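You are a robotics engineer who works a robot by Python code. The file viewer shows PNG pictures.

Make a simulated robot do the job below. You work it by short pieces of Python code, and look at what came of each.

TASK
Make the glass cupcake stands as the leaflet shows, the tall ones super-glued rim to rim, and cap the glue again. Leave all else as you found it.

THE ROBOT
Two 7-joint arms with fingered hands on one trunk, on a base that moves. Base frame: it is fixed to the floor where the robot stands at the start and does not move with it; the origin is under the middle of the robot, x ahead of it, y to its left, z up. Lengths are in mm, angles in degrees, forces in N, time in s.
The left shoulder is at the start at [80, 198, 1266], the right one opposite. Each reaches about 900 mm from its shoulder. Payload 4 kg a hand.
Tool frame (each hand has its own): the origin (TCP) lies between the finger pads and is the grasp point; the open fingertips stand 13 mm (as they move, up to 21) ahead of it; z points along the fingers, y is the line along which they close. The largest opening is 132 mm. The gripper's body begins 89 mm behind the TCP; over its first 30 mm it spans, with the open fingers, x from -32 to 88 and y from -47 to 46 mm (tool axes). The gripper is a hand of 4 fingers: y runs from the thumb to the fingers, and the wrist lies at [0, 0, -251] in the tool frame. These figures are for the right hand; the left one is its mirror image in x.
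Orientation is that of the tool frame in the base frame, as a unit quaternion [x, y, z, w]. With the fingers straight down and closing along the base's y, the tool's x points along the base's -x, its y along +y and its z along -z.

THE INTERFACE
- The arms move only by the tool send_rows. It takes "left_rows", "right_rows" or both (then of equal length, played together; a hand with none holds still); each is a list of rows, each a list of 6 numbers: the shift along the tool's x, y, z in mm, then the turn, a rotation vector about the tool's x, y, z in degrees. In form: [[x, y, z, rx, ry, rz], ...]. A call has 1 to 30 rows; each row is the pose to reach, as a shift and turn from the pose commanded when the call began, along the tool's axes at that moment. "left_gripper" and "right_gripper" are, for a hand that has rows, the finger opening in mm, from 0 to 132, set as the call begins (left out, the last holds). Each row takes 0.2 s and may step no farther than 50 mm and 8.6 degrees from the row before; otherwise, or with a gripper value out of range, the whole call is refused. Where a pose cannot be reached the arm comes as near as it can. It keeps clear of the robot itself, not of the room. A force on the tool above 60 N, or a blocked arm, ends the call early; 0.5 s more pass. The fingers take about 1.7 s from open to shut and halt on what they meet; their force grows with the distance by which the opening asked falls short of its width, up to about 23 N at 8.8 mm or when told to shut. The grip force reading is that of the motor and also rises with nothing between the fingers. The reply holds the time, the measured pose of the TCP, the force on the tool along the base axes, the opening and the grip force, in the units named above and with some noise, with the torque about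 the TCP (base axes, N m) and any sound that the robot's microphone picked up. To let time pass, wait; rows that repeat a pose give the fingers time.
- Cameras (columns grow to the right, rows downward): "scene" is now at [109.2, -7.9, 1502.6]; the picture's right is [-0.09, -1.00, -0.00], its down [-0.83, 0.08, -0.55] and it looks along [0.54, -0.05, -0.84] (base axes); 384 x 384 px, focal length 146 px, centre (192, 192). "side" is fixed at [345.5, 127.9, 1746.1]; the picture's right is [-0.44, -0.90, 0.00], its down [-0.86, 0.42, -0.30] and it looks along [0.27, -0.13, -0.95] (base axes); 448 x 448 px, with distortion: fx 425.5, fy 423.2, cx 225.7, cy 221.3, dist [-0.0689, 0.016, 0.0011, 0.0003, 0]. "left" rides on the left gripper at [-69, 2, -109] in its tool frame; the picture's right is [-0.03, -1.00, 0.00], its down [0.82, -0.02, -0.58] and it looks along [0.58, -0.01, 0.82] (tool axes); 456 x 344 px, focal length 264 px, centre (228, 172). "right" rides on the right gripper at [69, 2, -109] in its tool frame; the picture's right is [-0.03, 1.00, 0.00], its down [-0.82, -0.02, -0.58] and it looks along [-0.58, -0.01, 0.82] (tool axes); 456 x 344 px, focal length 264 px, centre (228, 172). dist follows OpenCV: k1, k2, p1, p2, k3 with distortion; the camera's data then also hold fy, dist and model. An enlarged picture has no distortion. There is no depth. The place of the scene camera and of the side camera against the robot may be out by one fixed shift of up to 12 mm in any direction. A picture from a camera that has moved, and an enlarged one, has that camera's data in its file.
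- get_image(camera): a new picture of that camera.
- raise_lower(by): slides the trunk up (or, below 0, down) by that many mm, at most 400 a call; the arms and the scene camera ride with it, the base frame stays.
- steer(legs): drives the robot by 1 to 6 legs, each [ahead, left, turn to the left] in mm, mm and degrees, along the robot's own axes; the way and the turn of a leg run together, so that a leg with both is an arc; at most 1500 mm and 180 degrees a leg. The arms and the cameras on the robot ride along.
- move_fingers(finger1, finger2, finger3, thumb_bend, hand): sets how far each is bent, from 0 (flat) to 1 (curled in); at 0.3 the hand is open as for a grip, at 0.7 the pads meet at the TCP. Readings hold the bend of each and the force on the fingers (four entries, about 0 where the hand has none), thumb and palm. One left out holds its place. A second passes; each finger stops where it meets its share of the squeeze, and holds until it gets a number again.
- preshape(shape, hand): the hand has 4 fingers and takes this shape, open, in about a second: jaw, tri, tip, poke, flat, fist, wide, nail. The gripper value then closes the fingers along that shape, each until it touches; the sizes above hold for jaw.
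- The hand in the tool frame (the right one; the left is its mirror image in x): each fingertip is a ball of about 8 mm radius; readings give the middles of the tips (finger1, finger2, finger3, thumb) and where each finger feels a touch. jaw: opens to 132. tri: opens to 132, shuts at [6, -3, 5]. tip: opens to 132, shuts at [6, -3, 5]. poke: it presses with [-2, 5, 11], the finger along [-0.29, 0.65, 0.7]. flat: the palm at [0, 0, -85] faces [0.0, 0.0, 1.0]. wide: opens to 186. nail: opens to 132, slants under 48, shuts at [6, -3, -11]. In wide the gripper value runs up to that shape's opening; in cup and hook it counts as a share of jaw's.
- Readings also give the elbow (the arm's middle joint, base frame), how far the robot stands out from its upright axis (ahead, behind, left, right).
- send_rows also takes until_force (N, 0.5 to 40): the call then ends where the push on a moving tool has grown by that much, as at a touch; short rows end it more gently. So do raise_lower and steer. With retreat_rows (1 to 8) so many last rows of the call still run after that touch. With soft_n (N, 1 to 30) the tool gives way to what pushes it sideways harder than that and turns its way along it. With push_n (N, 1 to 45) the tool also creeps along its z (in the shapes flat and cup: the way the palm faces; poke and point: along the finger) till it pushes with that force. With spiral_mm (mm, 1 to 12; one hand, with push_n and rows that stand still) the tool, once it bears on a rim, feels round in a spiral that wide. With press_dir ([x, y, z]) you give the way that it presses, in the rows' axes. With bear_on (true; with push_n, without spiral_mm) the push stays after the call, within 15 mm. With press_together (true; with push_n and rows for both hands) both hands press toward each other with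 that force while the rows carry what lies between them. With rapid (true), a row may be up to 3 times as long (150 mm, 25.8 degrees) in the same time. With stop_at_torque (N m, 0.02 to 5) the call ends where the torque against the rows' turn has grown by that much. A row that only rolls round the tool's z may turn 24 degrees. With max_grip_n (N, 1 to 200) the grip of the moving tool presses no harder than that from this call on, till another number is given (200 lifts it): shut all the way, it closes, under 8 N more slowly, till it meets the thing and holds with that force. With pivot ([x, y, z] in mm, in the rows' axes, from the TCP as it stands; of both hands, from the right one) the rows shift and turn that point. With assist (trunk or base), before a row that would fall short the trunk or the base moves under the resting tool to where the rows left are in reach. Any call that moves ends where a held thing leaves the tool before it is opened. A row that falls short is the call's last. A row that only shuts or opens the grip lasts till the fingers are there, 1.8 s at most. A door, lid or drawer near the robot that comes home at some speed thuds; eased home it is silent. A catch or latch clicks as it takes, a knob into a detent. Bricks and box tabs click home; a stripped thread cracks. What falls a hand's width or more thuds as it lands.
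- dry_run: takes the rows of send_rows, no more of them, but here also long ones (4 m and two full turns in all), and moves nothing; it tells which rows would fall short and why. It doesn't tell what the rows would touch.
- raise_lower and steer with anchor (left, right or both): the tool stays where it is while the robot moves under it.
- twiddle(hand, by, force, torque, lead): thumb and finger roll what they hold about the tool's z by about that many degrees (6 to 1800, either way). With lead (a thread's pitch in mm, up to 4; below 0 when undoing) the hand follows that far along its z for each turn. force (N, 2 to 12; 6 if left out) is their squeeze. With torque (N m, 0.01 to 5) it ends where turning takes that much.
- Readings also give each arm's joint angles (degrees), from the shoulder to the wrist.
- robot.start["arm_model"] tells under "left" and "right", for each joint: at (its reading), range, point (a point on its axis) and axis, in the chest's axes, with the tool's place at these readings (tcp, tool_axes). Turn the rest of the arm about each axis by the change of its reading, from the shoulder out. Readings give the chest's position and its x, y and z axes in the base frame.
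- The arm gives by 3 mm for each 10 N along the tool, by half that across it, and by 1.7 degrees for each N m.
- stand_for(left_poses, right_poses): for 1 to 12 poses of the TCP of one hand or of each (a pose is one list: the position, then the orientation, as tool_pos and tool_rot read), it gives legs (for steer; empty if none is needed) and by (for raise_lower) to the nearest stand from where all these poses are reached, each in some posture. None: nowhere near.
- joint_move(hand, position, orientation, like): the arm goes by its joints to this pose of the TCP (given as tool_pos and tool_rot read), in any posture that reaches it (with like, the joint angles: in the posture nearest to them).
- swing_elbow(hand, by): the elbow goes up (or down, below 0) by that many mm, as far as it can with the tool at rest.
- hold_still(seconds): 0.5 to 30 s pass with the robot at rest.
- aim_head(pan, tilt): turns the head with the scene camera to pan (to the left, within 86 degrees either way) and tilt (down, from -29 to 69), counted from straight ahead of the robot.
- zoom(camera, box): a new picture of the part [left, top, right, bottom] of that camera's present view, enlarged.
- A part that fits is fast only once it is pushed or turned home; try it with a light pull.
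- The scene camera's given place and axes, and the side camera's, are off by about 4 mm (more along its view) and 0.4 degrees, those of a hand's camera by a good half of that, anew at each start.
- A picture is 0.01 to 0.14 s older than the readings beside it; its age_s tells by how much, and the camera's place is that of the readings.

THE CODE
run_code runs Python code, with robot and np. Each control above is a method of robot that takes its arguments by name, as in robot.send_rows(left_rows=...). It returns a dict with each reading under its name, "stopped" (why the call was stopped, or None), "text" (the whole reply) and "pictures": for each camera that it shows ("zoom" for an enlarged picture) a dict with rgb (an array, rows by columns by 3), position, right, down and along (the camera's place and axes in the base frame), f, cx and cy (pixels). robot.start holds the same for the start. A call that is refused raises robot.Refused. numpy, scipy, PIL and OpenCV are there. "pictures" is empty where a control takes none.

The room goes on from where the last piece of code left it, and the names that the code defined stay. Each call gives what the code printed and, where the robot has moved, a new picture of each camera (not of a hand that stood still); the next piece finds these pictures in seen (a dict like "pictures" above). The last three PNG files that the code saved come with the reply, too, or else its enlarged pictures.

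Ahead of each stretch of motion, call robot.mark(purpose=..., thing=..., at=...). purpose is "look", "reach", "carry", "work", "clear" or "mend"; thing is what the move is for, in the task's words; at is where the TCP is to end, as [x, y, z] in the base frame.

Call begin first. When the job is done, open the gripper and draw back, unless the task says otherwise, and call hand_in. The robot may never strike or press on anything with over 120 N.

Request:
begin()

```text
The code runs in /workdir/runs/start0.
t: 0.0
left_tool_pos: [380.6, 77.1, 910.5]
left_tool_rot: [0.0, 1.0, 0.0, 0.0]
left_contact_force: [-0.3, -1.2, -0.2]
left_wrist_torque: [-0.01, 0.0, 0.0]
left_width: 132.0
left_gripper_force: 0.1
left_shape: jaw
left_bend: [0.3, 0.3, 0.3, 0.3]
left_finger forces: [0.0, 0.0, 0.1, 0.0, 0.0, 0.1]
left_fingertips: [[-18.3, 74.4, 5.1], [17.3, 74.0, 4.8], [17.7, -73.2, 5.1], [-17.9, -74.3, 4.2]]
left_joint angles: [-21.9, -42.2, 89.7, 69.9, 108.4, 161.1, -139.6]
left_elbow: [110.1, 186.2, 1055.0]
right_tool_pos: [431.5, -293.9, 910.2]
right_tool_rot: [-0.001, 1.0, 0.0, 0.0]
right_contact_force: [-0.1, 0.3, -0.1]
right_wrist_torque: [-0.01, 0.02, 0.01]
right_width: 131.9
right_gripper_force: 0.1
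right_shape: jaw
right_bend: [0.3, 0.3, 0.3, 0.3]
right_finger forces: [0.1, 0.0, 0.0, 0.1, 0.1, 0.0]
right_fingertips: [[18.5, 74.8, 5.6], [-17.9, 73.9, 5.7], [-17.9, -74.2, 5.1], [17.2, -75.1, 5.2]]
right_joint angles: [15.3, -28.8, 83.4, 63.5, 105.8, 163.9, 0.5]
right_elbow: [154.0, -216.6, 1051.6]
trunk travel left (down, up): [-675.0, 165.0]
robot x, y, heading: [-0.7, -3.9, 0.1]
stands out: [478.0, 275.0, 312.0, 376.0]
chest position: [1.9, -1.1, 1265.1]
chest axes: [[1.0, 0.0, -0.0013], [0.0, 1.0, 0.0004], [0.0013, -0.0004, 1.0]]
head pan, tilt: [-5.4, 56.8]
at 0 s; pictures: scene, right, left, side
```

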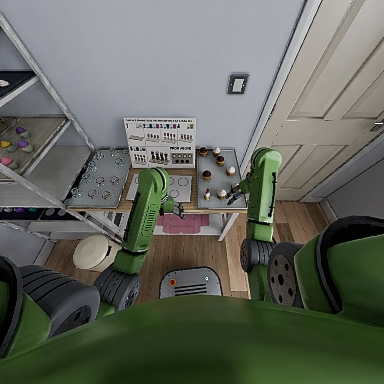

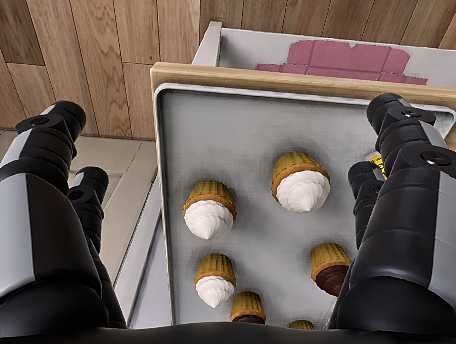

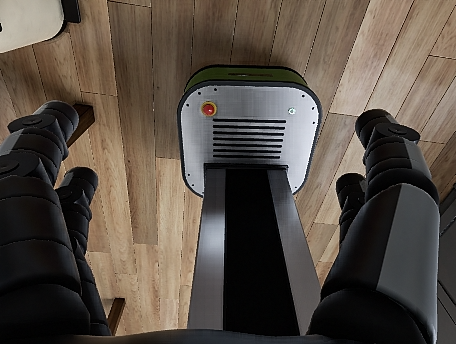

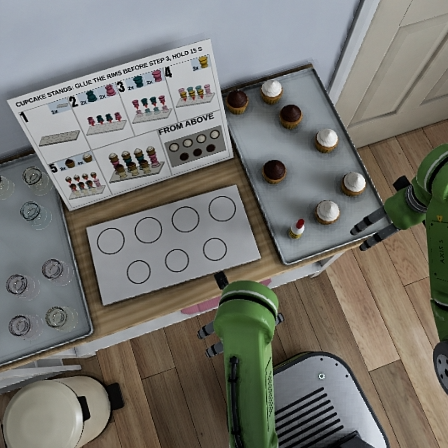

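```python
from PIL import Image
import cv2
def save(p,name,scale=1):
    im=Image.fromarray(p['rgb'].astype(np.uint8))
    if scale!=1: im=im.resize((int(im.width*scale),int(im.height*scale)),Image.LANCZOS)
    im.save(name)
print(robot.start.keys())
r=robot.zoom(camera='side',box=[0,30,240,215])
print(r['text']); print(r['pictures']['zoom']['rgb'].shape)
save(r['pictures']['zoom'],'a.png',2)
r=robot.zoom(camera='scene',box=[118,110,204,176])
save(r['pictures']['zoom'],'b.png',2)
r=robot.zoom(camera='scene',box=[60,135,140,215])
save(r['pictures']['zoom'],'c.png',2)
```

```text
dict_keys(['stopped', 'text', 't', 'left_tool_pos', 'left_tool_rot', 'left_contact_force', 'left_wrist_torque', 'left_width', 'left_gripper_force', 'left_shape', 'left_bend', 'left_finger forces', 'left_fingertips', 'left_joint angles', 'left_elbow', 'right_tool_pos', 'right_tool_rot', 'right_contact_force', 'right_wrist_torque', 'right_width', 'right_gripper_force', 'right_shape', 'right_bend', 'right_finger forces', 'right_fingertips', 'right_joint angles', 'right_elbow', 'trunk travel left (down, up)', 'robot x, y, heading', 'stands out', 'chest position', 'chest axes', 'head pan, tilt', 'pictures', 'arm_model'])
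1.81 times; it has an f, cx and cy of its own
(448, 448, 3)
at 0 s; pictures: a.png, b.png, c.png
```

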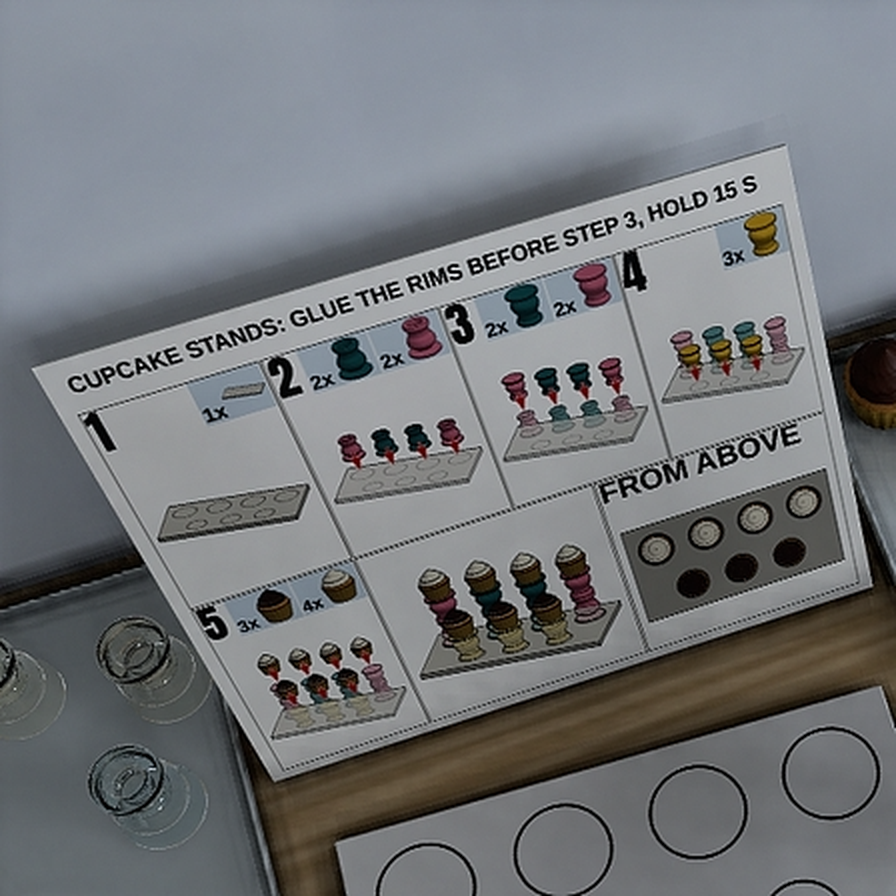

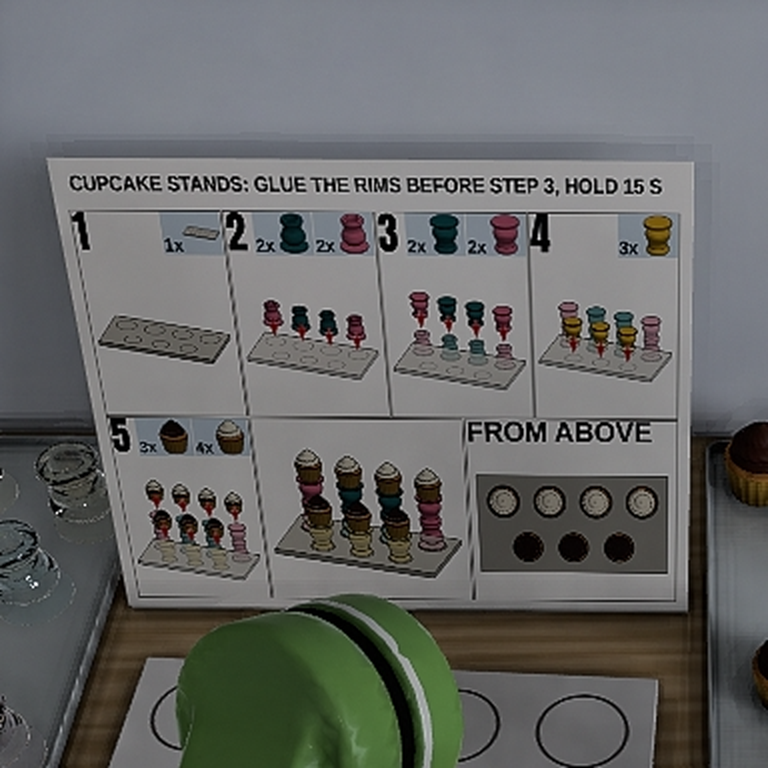

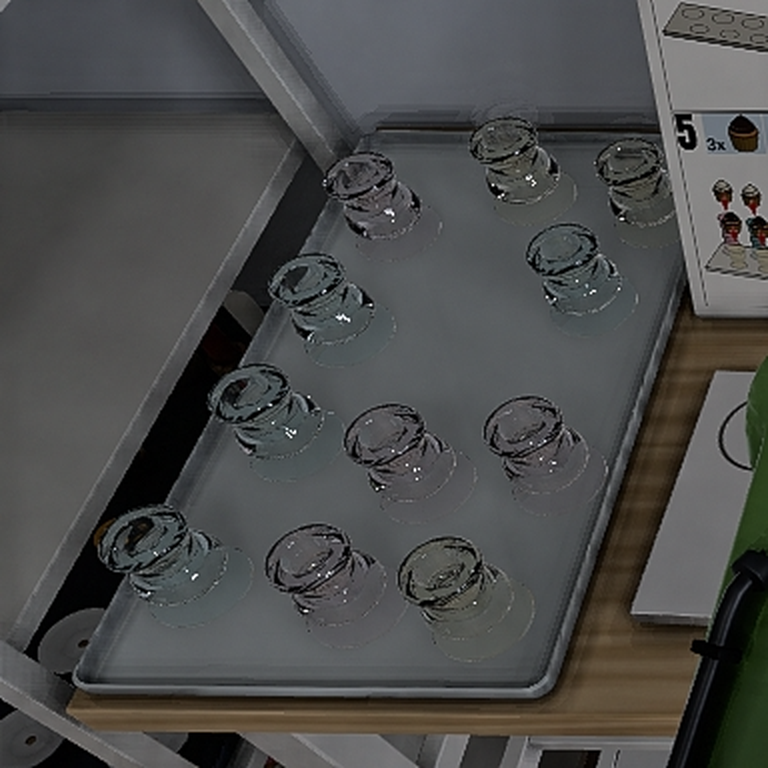

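```python
def Z(cam,box,name,scale=2):
    r=robot.zoom(camera=cam,box=box)
    p=r['pictures']['zoom']; save(p,name,scale); return p
Z('side',[62,76,137,151],'a.png')
Z('side',[112,54,187,129],'b.png')
Z('side',[150,42,225,117],'c.png')
```

```text
at 0 s; pictures: a.png, b.png, c.png
```

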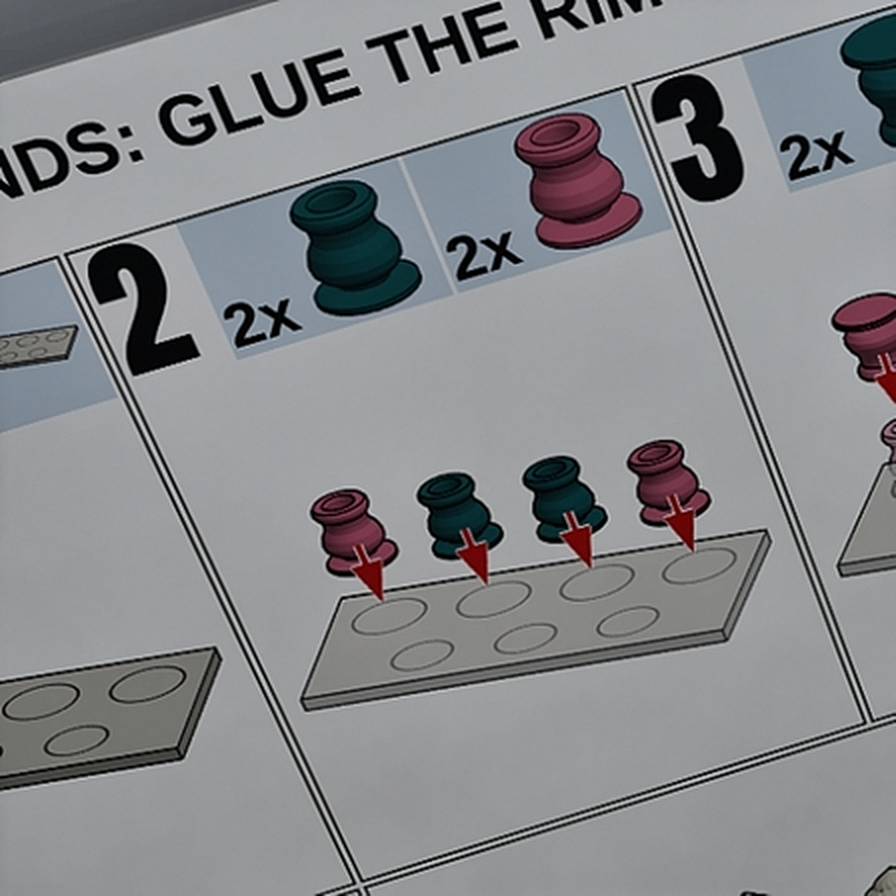

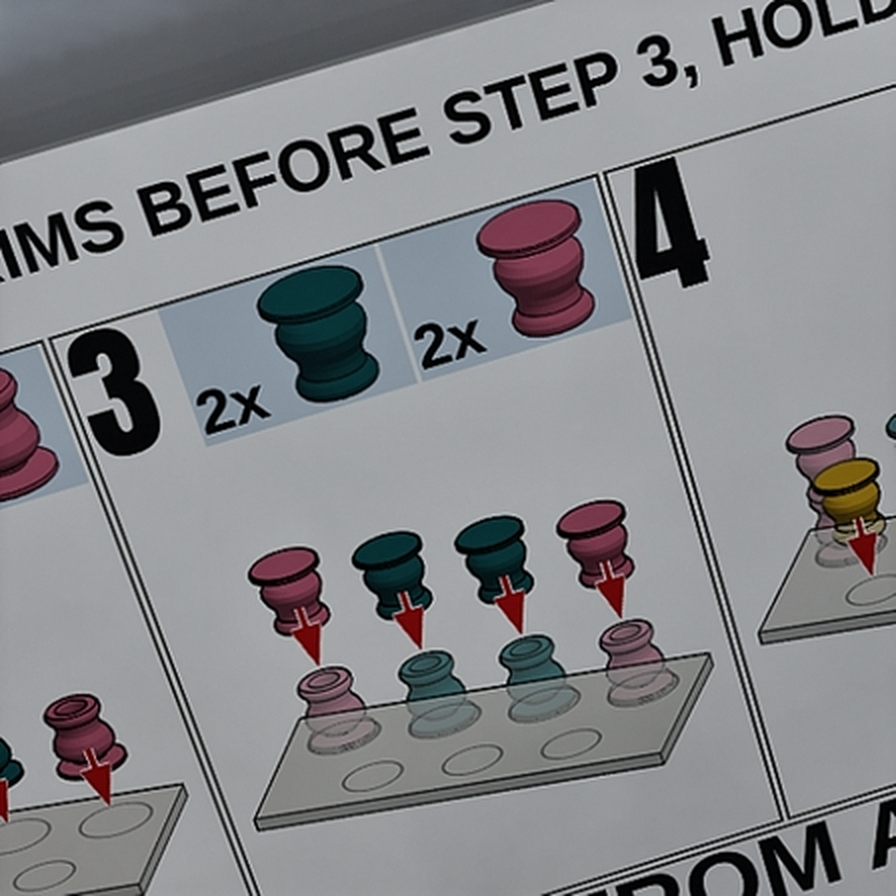

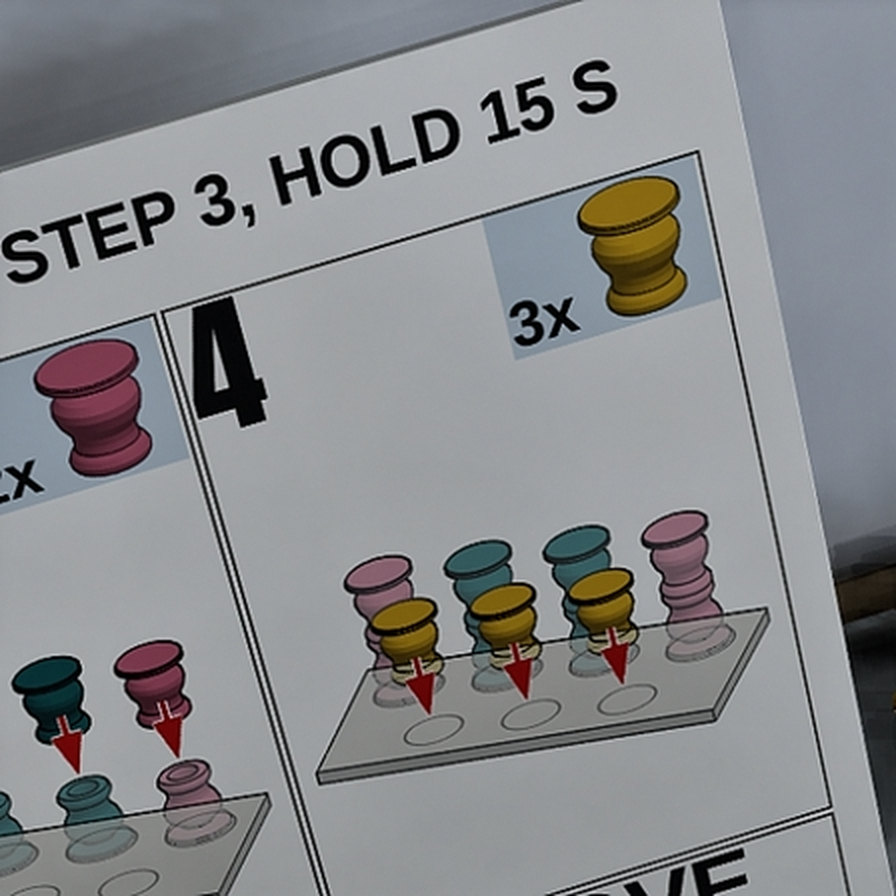

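```python
Z('side',[40,138,115,213],'a.png')
Z('side',[95,122,170,197],'b.png')
Z('side',[155,102,230,177],'c.png')
```

```text
at 0 s; pictures: a.png, b.png, c.png
```

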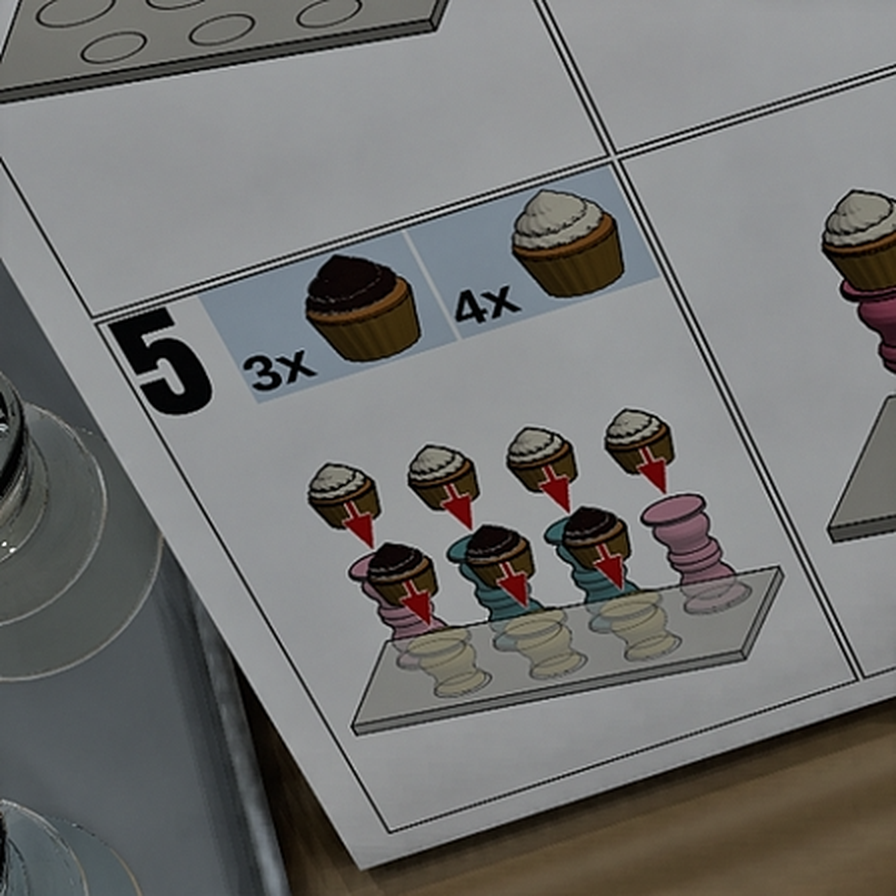

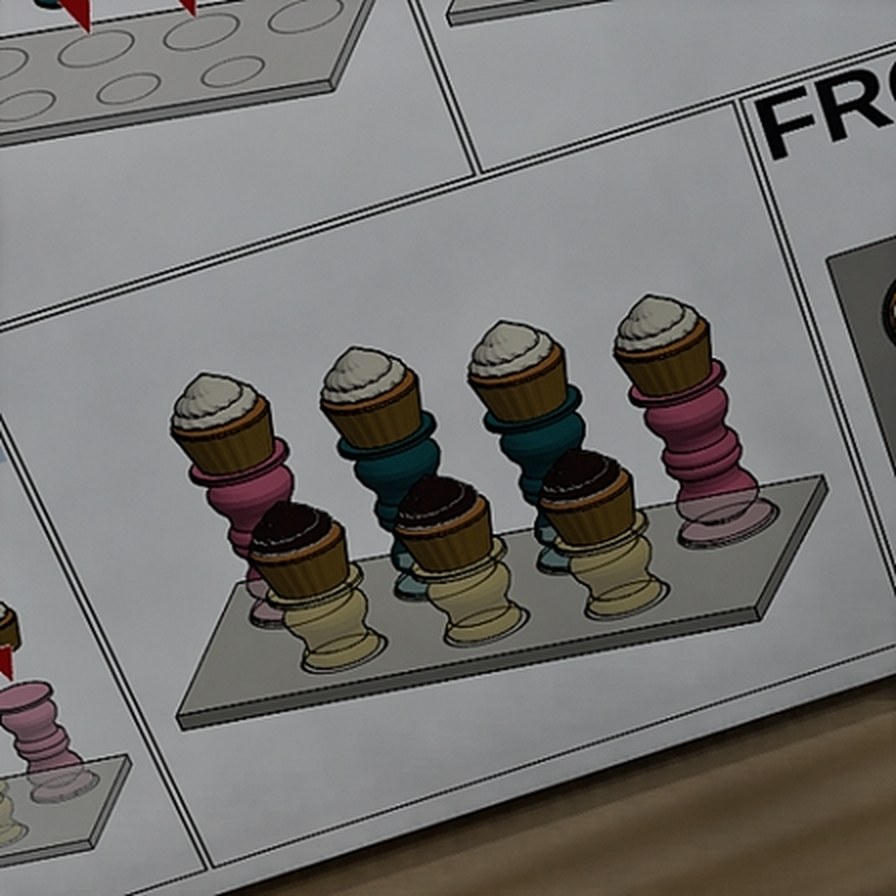

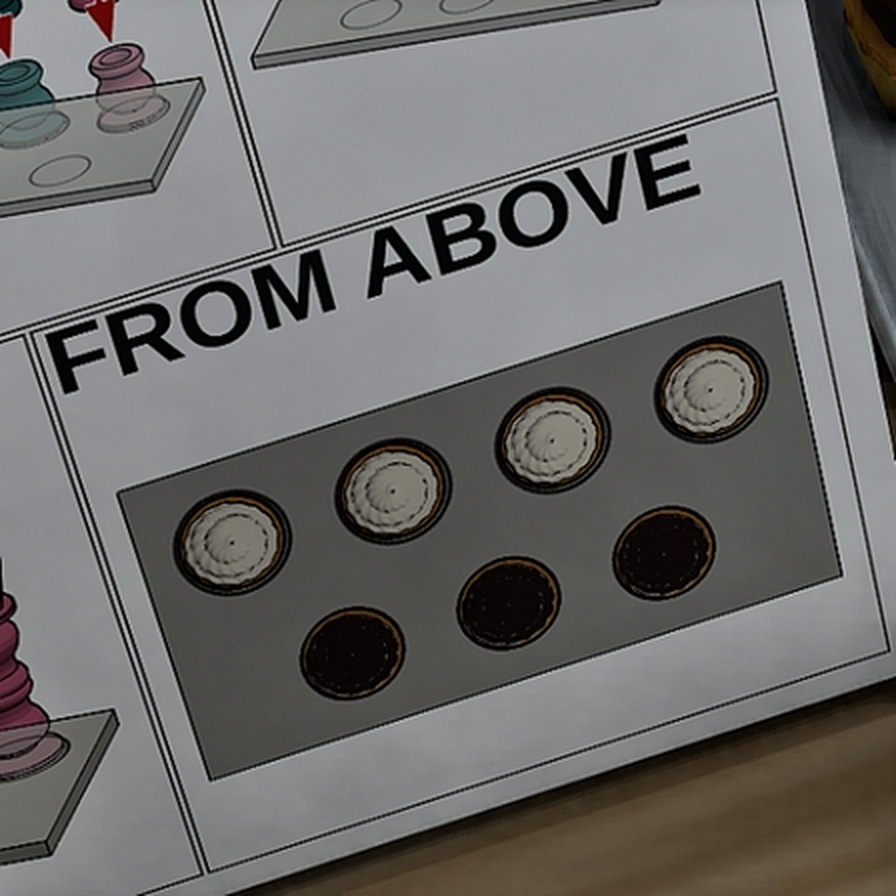

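```python
Z('side',[260,190,335,265],'a.png')
Z('scene',[176,165,240,229],'b.png')
Z('side',[0,250,100,350],'c.png')
```

```text
at 0 s; pictures: a.png, b.png, c.png
```

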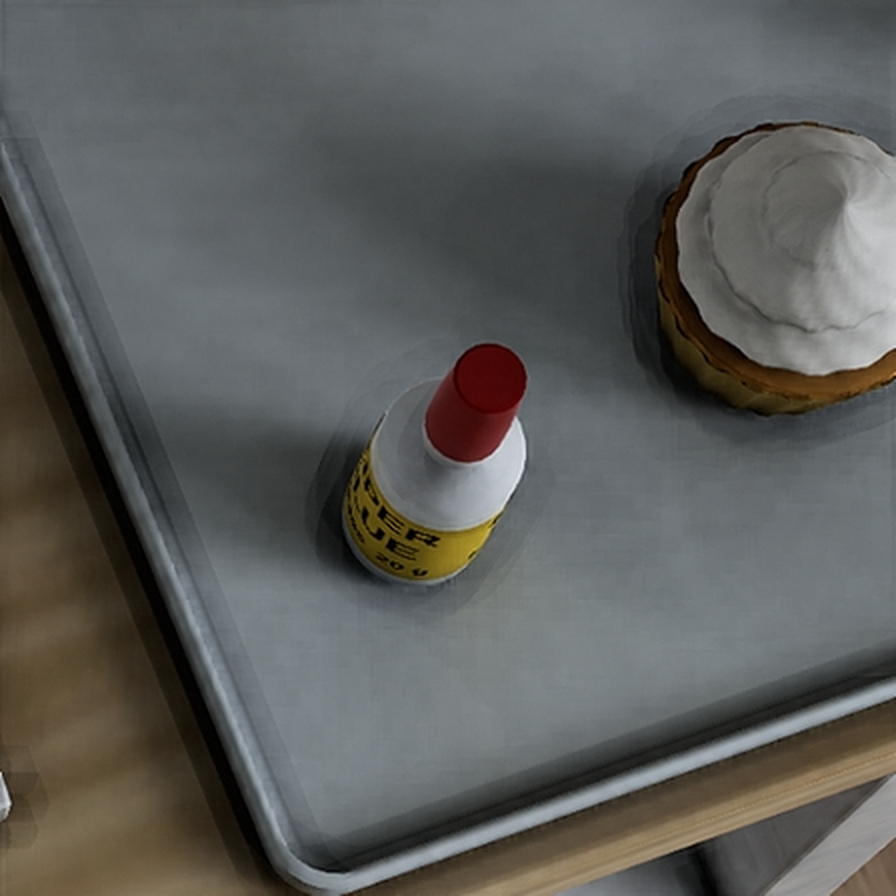

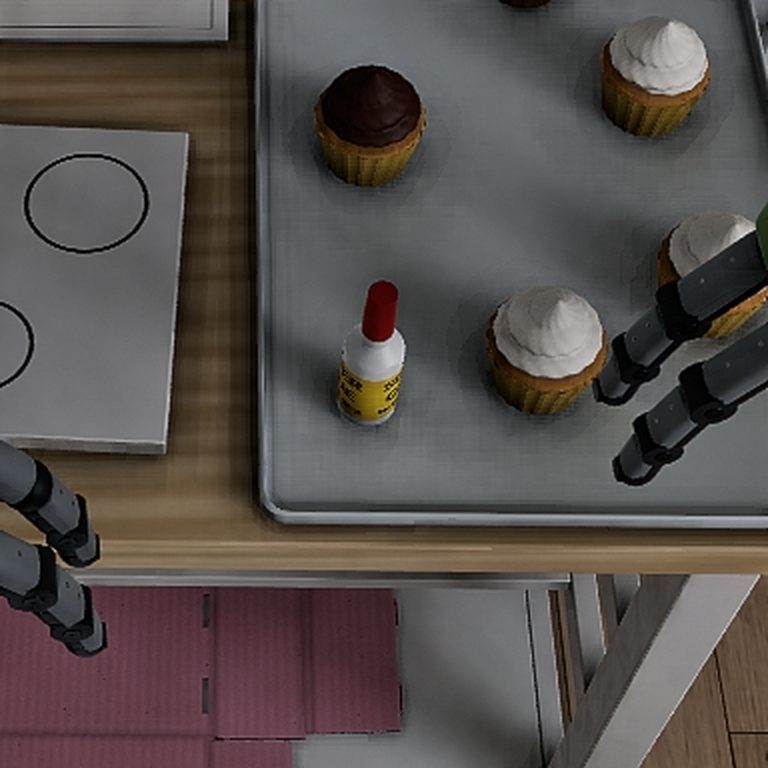

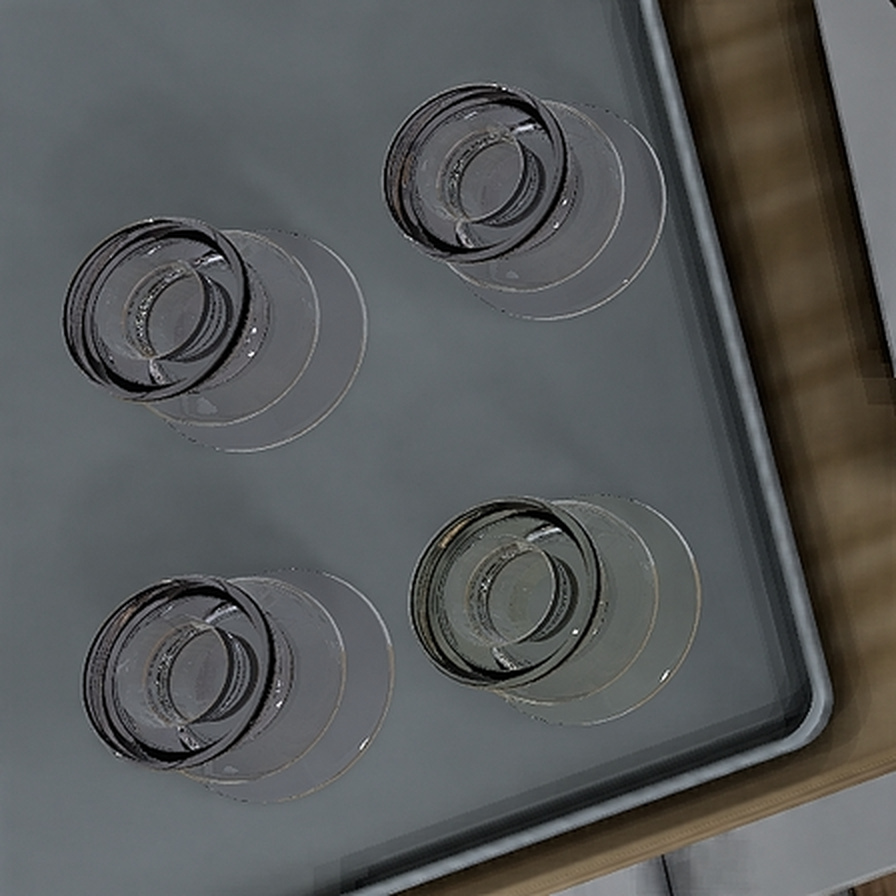

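```python
for k,p in robot.start['pictures'].items():
    print(k,{a:(b if a!='rgb' else b.shape) for a,b in p.items()})
print(robot.start['arm_model'])
p=Z('scene',[195,183,219,207],'a.png')
print({a:(b if a!='rgb' else b.shape) for a,b in p.items()})
p=Z('side',[276,208,316,248],'b.png')
print({a:(b if a!='rgb' else b.shape) for a,b in p.items()})
p=Z('right',[340,130,416,187],'c.png')
print({a:(b if a!='rgb' else b.shape) for a,b in p.items()})
```

```text
scene {'position': array([ 109.2,   -7.9, 1502.6]), 'right': array([-9.390e-02, -9.956e-01, -3.000e-04]), 'down': array([-0.8335,  0.0787, -0.5469]), 'along': array([ 0.5445, -0.0511, -0.8372]), 'f': 145.9, 'cx': 192.0, 'cy': 192.0, 'age_s': 0.078, 'rgb': (384, 384, 3)}
right {'position': array([ 361.9, -293.2, 1019.1]), 'right': array([0.0265, 0.9997, 0.0011]), 'down': array([ 0.8161, -0.0223,  0.5775]), 'along': array([ 0.5773, -0.0144, -0.8163]), 'f': 264.2, 'cx': 228.0, 'cy': 172.0, 'age_s': 0.105, 'rgb': (344, 456, 3)}
left {'position': array([ 451.2,   77. , 1018.7]), 'right': array([ 2.390e-02, -9.997e-01,  3.000e-04]), 'down': array([-0.8158, -0.0194,  0.5781]), 'along': array([-0.5779, -0.0139, -0.8159]), 'f': 264.2, 'cx': 228.0, 'cy': 172.0, 'age_s': 0.098, 'rgb': (344, 456, 3)}
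side {'position': array([ 345.5,  127.9, 1746.1]), 'right': array([-0.4371, -0.8994,  0.    ]), 'down': array([-0.8581,  0.417 , -0.2997]), 'along': array([ 0.2695, -0.131 , -0.954 ]), 'f': 425.5, 'cx': 225.7, 'cy': 221.3, 'fy': 423.2, 'dist': array([-0.0689,  0.016 ,  0.0011,  0.0003,  0.    ]), 'model': 'radial', 'age_s': 0.11, 'rgb': (448, 448, 3)}
{'left': {'at': [-21.94, -42.19, 89.69, 69.87, 108.41, 161.09, -139.64], 'range': [[-107.0, 107.0], [-66.0, 124.0], [-26.0, 95.0], [2.0, 147.0], [-164.0, 164.0], [-164.0, 164.0], [-172.0, 172.0]], 'point': [[78.2, 198.1, 100.2], [78.3, 198.0, 0.2], [-26.2, 240.1, -124.4], [111.4, 184.7, -211.1], [207.2, 146.2, -198.1], [378.0, 77.4, -102.5], [378.1, 77.3, -172.5]], 'axis': [[-0.0013, 0.0004, 1.0], [-0.3736, -0.9276, -0.0001], [-0.3736, -0.9276, -0.0001], [-0.3736, -0.9276, -0.0001], [-0.8232, 0.3316, -0.4609], [-0.6609, 0.5609, 0.4987], [-0.0019, 0.0005, 1.0]], 'slides': [False, False, False, False, False, False, False], 'tcp': [378.4, 77.3, -353.8], 'tool_axes': [[-1.0, -0.0001, -0.0018], [-0.0001, 1.0, -0.0005], [0.0019, -0.0005, -1.0]]}, 'right': {'at': [15.29, -28.78, 83.41, 63.47, 105.84, 163.87, 0.55], 'range': [[-107.0, 107.0], [-66.0, 124.0], [-26.0, 95.0], [2.0, 147.0], [-164.0, 164.0], [-164.0, 164.0], [-172.0, 172.0]], 'point': [[78.2, -197.0, 100.4], [78.3, -197.0, 0.3], [0.5, -175.7, -147.0], [152.8, -217.4, -214.6], [252.2, -244.6, -200.3], [428.7, -292.8, -102.3], [428.8, -292.8, -172.3]], 'axis': [[0.0013, -0.0004, -1.0], [-0.2638, -0.9646, 0.0], [-0.2638, -0.9646, 0.0], [-0.2638, -0.9646, 0.0], [0.8503, -0.2325, 0.4722], [0.8671, 0.008, -0.4982], [0.0023, -0.0002, -1.0]], 'slides': [False, False, False, False, False, False, False], 'tcp': [429.2, -292.9, -353.6], 'tool_axes': [[-1.0, 0.0003, -0.0023], [0.0003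, 1.0, -0.0002], [0.0023, -0.0002, -1.0]]}}
{'position': array([ 109.2,   -7.9, 1502.6]), 'right': array([-9.390e-02, -9.956e-01, -3.000e-04]), 'down': array([-0.8335,  0.0787, -0.5469]), 'along': array([ 0.5445, -0.0511, -0.8372]), 'f': 2333.7, 'cx': -48.0, 'cy': 144.0, 'age_s': 0.078, 'rgb': (384, 384, 3)}
{'position': array([ 345.5,  127.9, 1746.1]), 'right': array([-0.4371, -0.8994,  0.    ]), 'down': array([-0.8581,  0.417 , -0.2997]), 'along': array([ 0.2695, -0.131 , -0.954 ]), 'f': 4728.7, 'cx': -559.1, 'cy': 149.3, 'age_s': 0.11, 'rgb': (448, 448, 3)}
{'position': array([ 361.9, -293.2, 1019.1]), 'right': array([0.0265, 0.9997, 0.0011]), 'down': array([ 0.8161, -0.0223,  0.5775]), 'along': array([ 0.5773, -0.0144, -0.8163]), 'f': 1585.5, 'cx': -672.0, 'cy': 253.0, 'age_s': 0.105, 'rgb': (344, 456, 3)}
at 0 s; pictures: a.png, b.png, c.png
```

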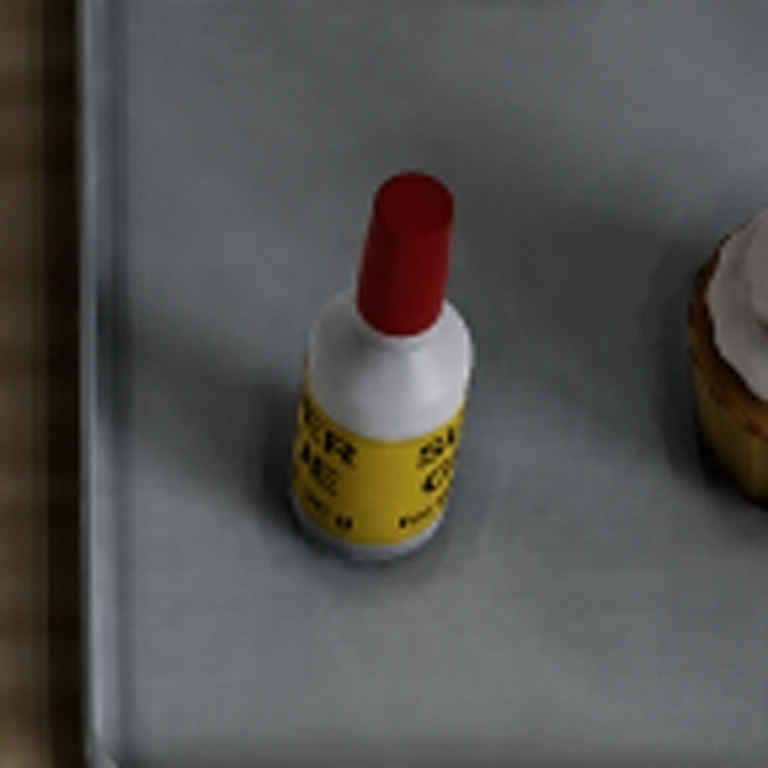

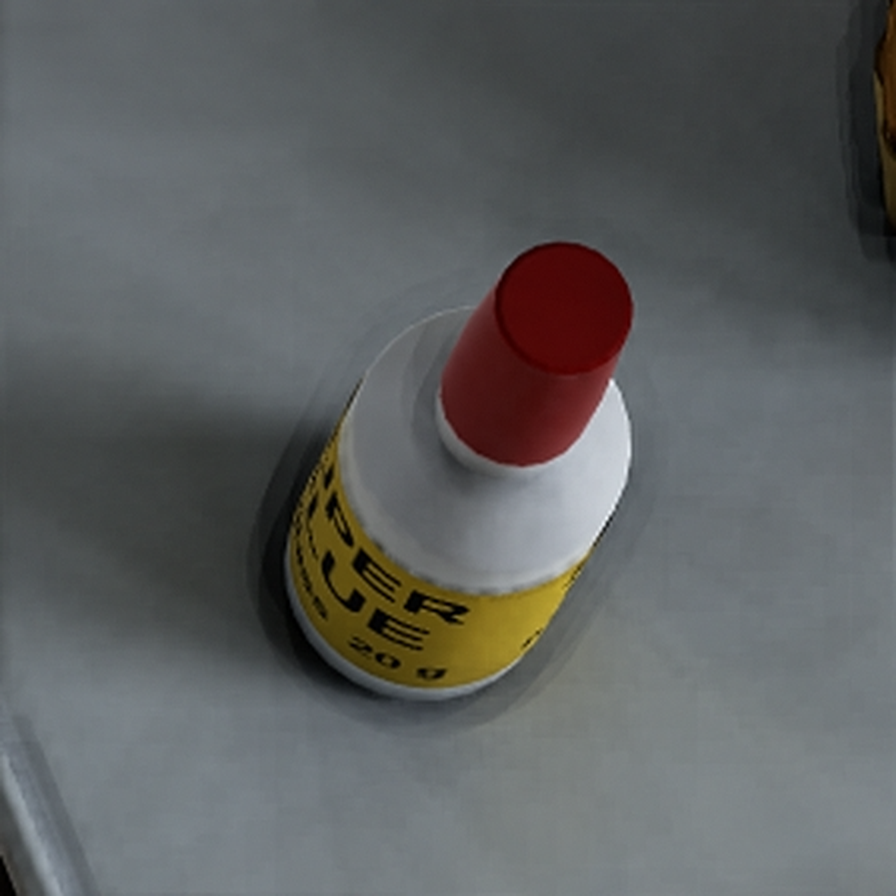

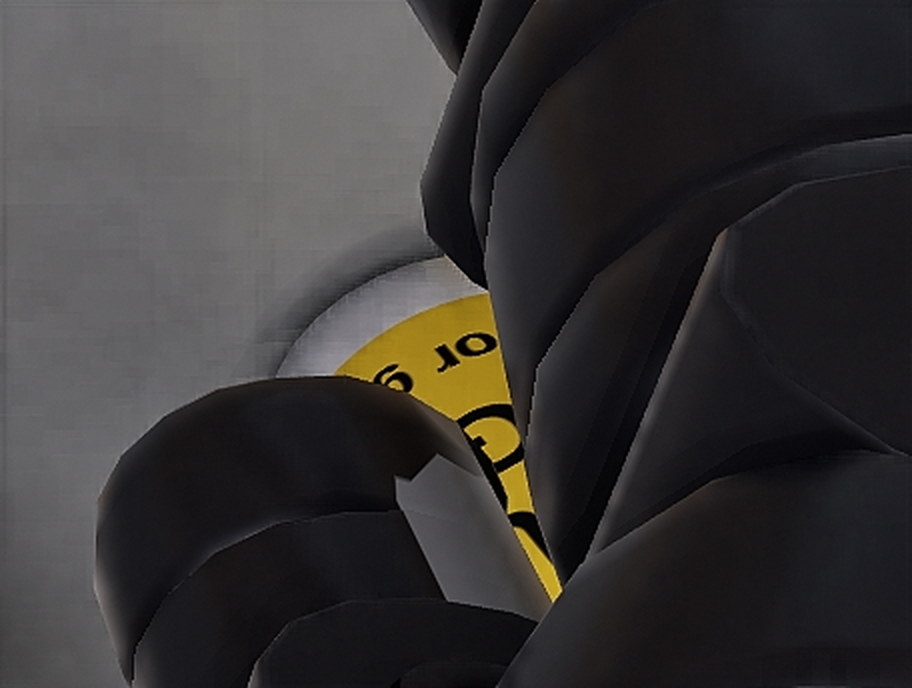

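```python
from scipy.spatial.transform import Rotation as Rot
from scipy.optimize import least_squares
from PIL import ImageDraw
np.set_printoptions(precision=1,suppress=True,linewidth=150)
def ray(p,u,v):
    x=(u-p['cx'])/p['f']; y=(v-p['cy'])/p.get('fy',p['f'])
    if 'dist' in p:
        K=np.array([[p['f'],0,p['cx']],[0,p['fy'],p['cy']],[0,0,1]])
        x,y=cv2.undistortPoints(np.array([[[u,v]]],float),K,np.array(p['dist']))[0,0]
    d=x*np.array(p['right'])+y*np.array(p['down'])+np.array(p['along'])
    return np.array(p['position'],float),d/np.linalg.norm(d)
def onz(p,u,v,z):
    o,d=ray(p,u,v); return o+d*(z-o[2])/d[2]
def proj(p,P):
    P=np.atleast_2d(P)-np.array(p['position'])
    x=P@np.array(p['right']); y=P@np.array(p['down']); z=P@np.array(p['along'])
    x=x/z;y=y/z
    if 'dist' in p:
        k1,k2,p1,p2,k3=p['dist']; r2=x*x+y*y; s=1+k1*r2+k2*r2*r2+k3*r2**3
        x,y=x*s+2*p1*x*y+p2*(r2+2*x*x), y*s+p1*(r2+2*y*y)+2*p2*x*y
    return np.stack([p['cx']+p['f']*x,p['cy']+p.get('fy',p['f'])*y],1)
def tri(*rs):
    A=np.zeros((3,3));b=np.zeros(3)
    for o,d in rs:
        M=np.eye(3)-np.outer(d,d);A+=M;b+=M@o
    P=np.linalg.solve(A,b)
    return P,[round(float(np.linalg.norm(np.cross(P-o,d))),1) for o,d in rs]
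S1=Z('side',[215,60,395,270],'a.png')
C1=Z('scene',[190,140,262,212],'b.png')
R1=robot.get_image(camera='right')['pictures']['right']; save(R1,'c.png',2)
```

```text
at 0 s; pictures: a.png, b.png, c.png
```

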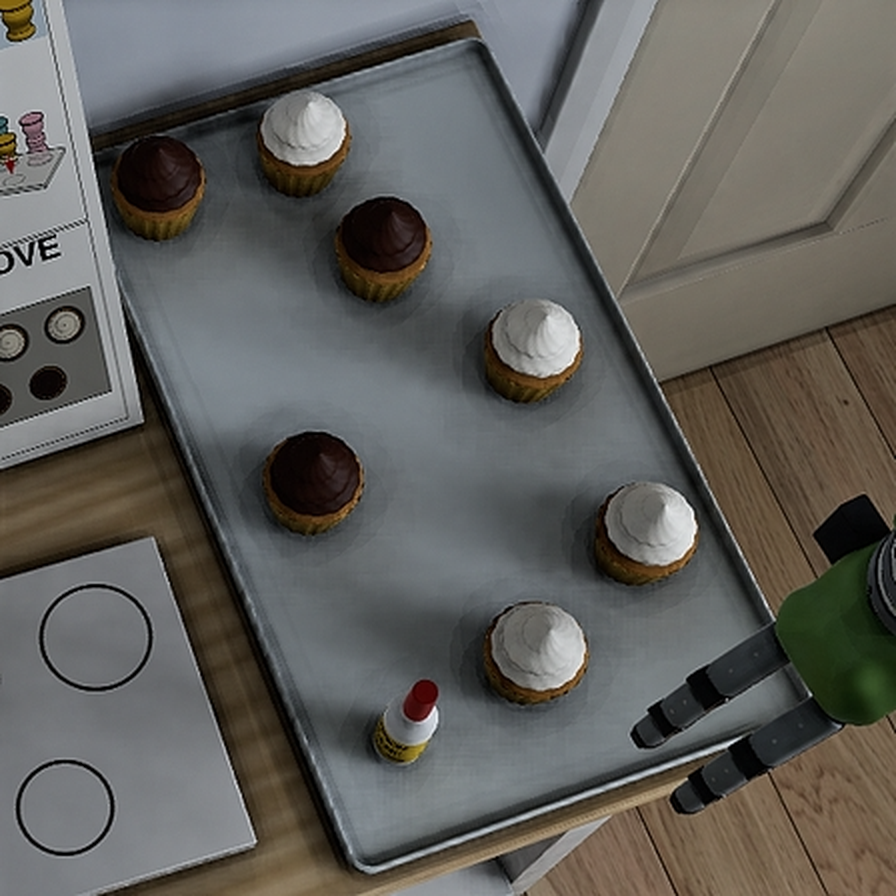

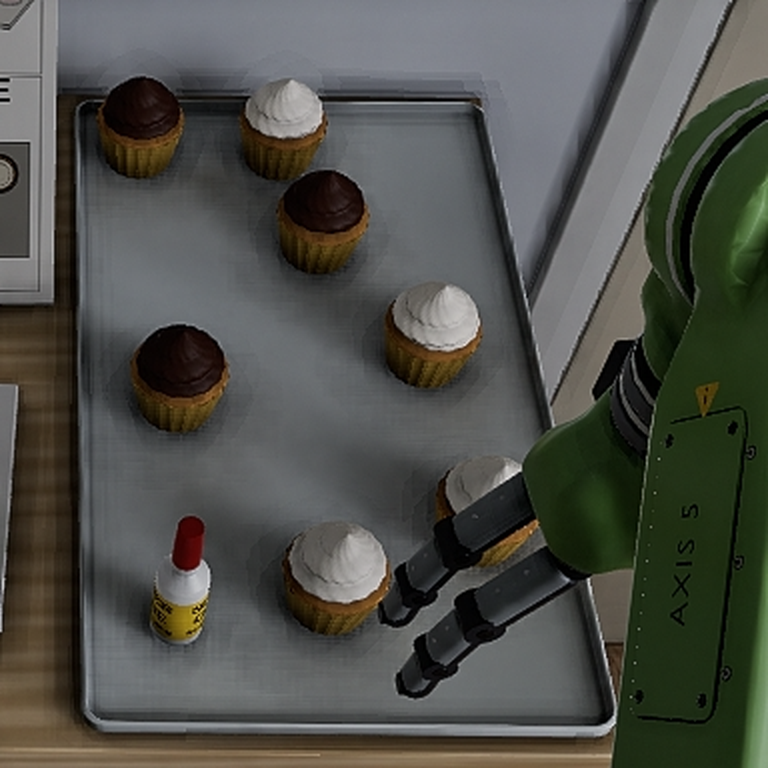

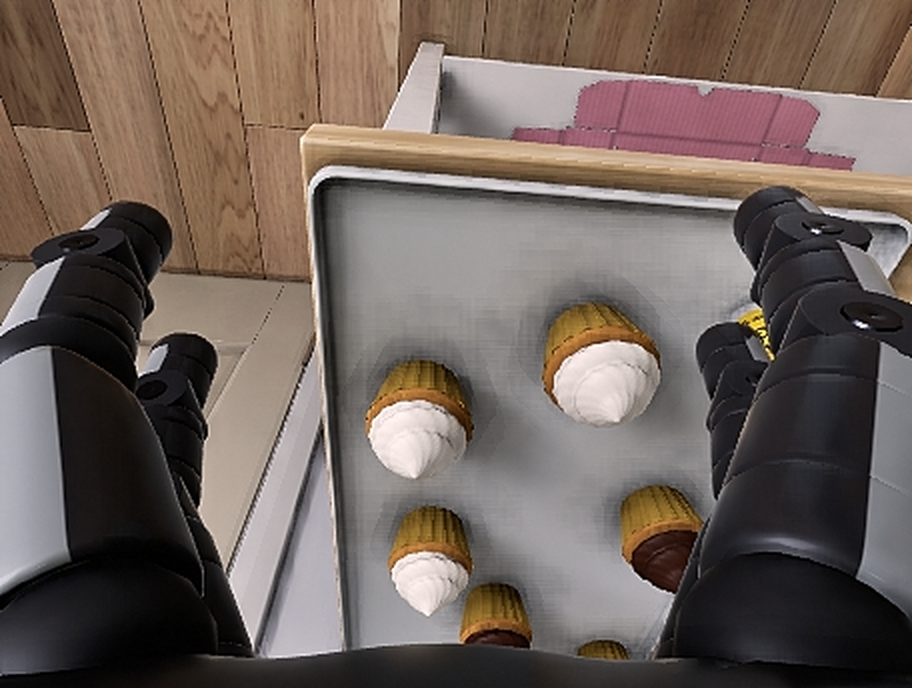

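```python
def r2(p,u,v,s=2): return ray(p,u/s,v/s)
pts={'w_near':((550,634),(350,533),(614,425)),'w_right':((665,502),None,(414,480)),'w_mid':((546,314),(445,284),(428,615)),
 'w_far':((309,94),(289,80),None),'c_near':((321,455),(182,329),None),'c_mid':((394,208),(331,172),None),'c_far':((157,141),(143,79),None),
 'cap':((425,692),(191,526),None),'bd_fr':((153,537),(17,385),None),'trayc':((361,862),(91,721),(905,227))}
for k,(s,c,r) in pts.items():
    if c: print(k,'side+scene',tri(r2(S1,*s),r2(C1,*c)))
    if r: print(k,'side+right',tri(r2(S1,*s),r2(R1,*r)))
    if r and c: print(k,'scene+right',tri(r2(C1,*c),r2(R1,*r)))
st=robot.start
for h in ['right','left']:
    Rm=Rot.from_quat(st[h+'_tool_rot']).as_matrix()
    T=np.array(st[h+'_tool_pos'])+np.array(st[h+'_fingertips'])@Rm.T
    print(T); print(proj(S1,T)*2); print(proj(C1,T)*2)
```

```text
w_near side+scene (array([ 519.8, -210.8,  868.7]), [2.3, 2.3])
w_near side+right (array([ 527.3, -224.7,  846.2]), [3.4, 3.4])
w_near scene+right (array([ 543.9, -220.6,  831.6]), [0.9, 0.9])
w_right side+right (array([ 564.1, -318.3,  846.6]), [0.7, 0.7])
w_mid side+scene (array([ 686.7, -304.6,  860. ]), [5.3, 5.3])
w_mid side+right (array([ 694.2, -318.9,  844.8]), [0.8, 0.8])
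w_mid scene+right (array([ 713.2, -317. ,  831.7]), [5.2, 5.2])
w_far side+scene (array([ 879.8, -256.6,  846.4]), [7.2, 7.2])
c_near side+scene (array([ 664.4, -151.2,  863.1]), [3.9, 3.9])
c_mid side+scene (array([ 785.4, -261.7,  855.7]), [6.2, 6.2])
c_far side+scene (array([ 893.2, -164.2,  842.2]), [5.6, 5.6])
cap side+scene (array([ 515.6, -129.1,  892.5]), [2.4, 2.4])
bd_fr side+scene (array([683.7, -61.6, 801.3]), [2.5, 2.5])
trayc side+scene (array([464.4, -78.9, 799.8]), [2.7, 2.7])
trayc side+right (array([466.6, -84.7, 784.9]), [0.6, 0.6])
trayc scene+right (array([471.1, -78.4, 779. ]), [2.3, 2.3])
[[ 412.9 -219.1  904.6]
 [ 449.3 -220.   904.5]
 [ 449.5 -368.1  905.1]
 [ 414.5 -369.   905. ]]
[[688.7 791.6]
 [651.4 726.7]
 [903.3 602.8]
 [944.  661.4]]
[[439.7 686.4]
 [422.  614.8]
 [743.7 587.2]
 [773.3 654.5]]
[[398.9 151.5 905.4]
 [363.3 151.1 905.7]
 [362.9   3.9 905.4]
 [398.5   2.8 906.3]]
[[  13.5 1160.5]
 [  47.4 1233. ]
 [ 334.3 1089. ]
 [ 300.9 1018.1]]
[[-423.4  788.6]
 [-428.   868.7]
 [ -65.   837.9]
 [ -67.8  758.1]]
at 0 s; pictures: none, as the robot has not moved
```

```python
def overlay(p,name,pts=(),circles=(),scale=2,rad=None,gain=1.0):
    a=np.clip(p['rgb'].astype(float)*gain,0,255).astype(np.uint8)
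    im=Image.fromarray(a); im=im.resize((im.width*scale,im.height*scale),Image.LANCZOS); d=ImageDraw.Draw(im)
    for P in pts:
        u,v=proj(p,P)[0]*scale
        d.line([u-5,v,u+5,v],fill=(255,0,0)); d.line([u,v-5,u,v+5],fill=(255,0,0))
        if rad:
            rr=rad*p['f']*scale/np.dot(np.array(P)-p['position'],p['along']); d.ellipse([u-rr,v-rr,u+rr,v+rr],outline=(255,255,0))
    for C in circles:
        uv=proj(p,C)*scale
        for q in uv: d.ellipse([q[0]-.6,q[1]-.6,q[0]+.6,q[1]+.6],fill=(255,0,0))
    im.save(name)
def tips(st,h):
    Rm=Rot.from_quat(st[h+'_tool_rot']).as_matrix()
    return np.array(st[h+'_tool_pos'])+np.array(st[h+'_fingertips'])@Rm.T
def ZZ(cam,box): return robot.zoom(camera=cam,box=box)['pictures']['zoom']
S2=ZZ('side',[340,170,448,278]); overlay(S2,'a.png',tips(st,'right'),rad=8,gain=1.5)
S3=ZZ('side',[190,265,290,365]); overlay(S3,'b.png',tips(st,'left'),rad=8,gain=1.5)
C2=ZZ('scene',[135,160,199,224]); overlay(C2,'c.png',tips(st,'left'),rad=8,gain=1.5)
```

```text
at 0 s; pictures: a.png, b.png, c.png
```

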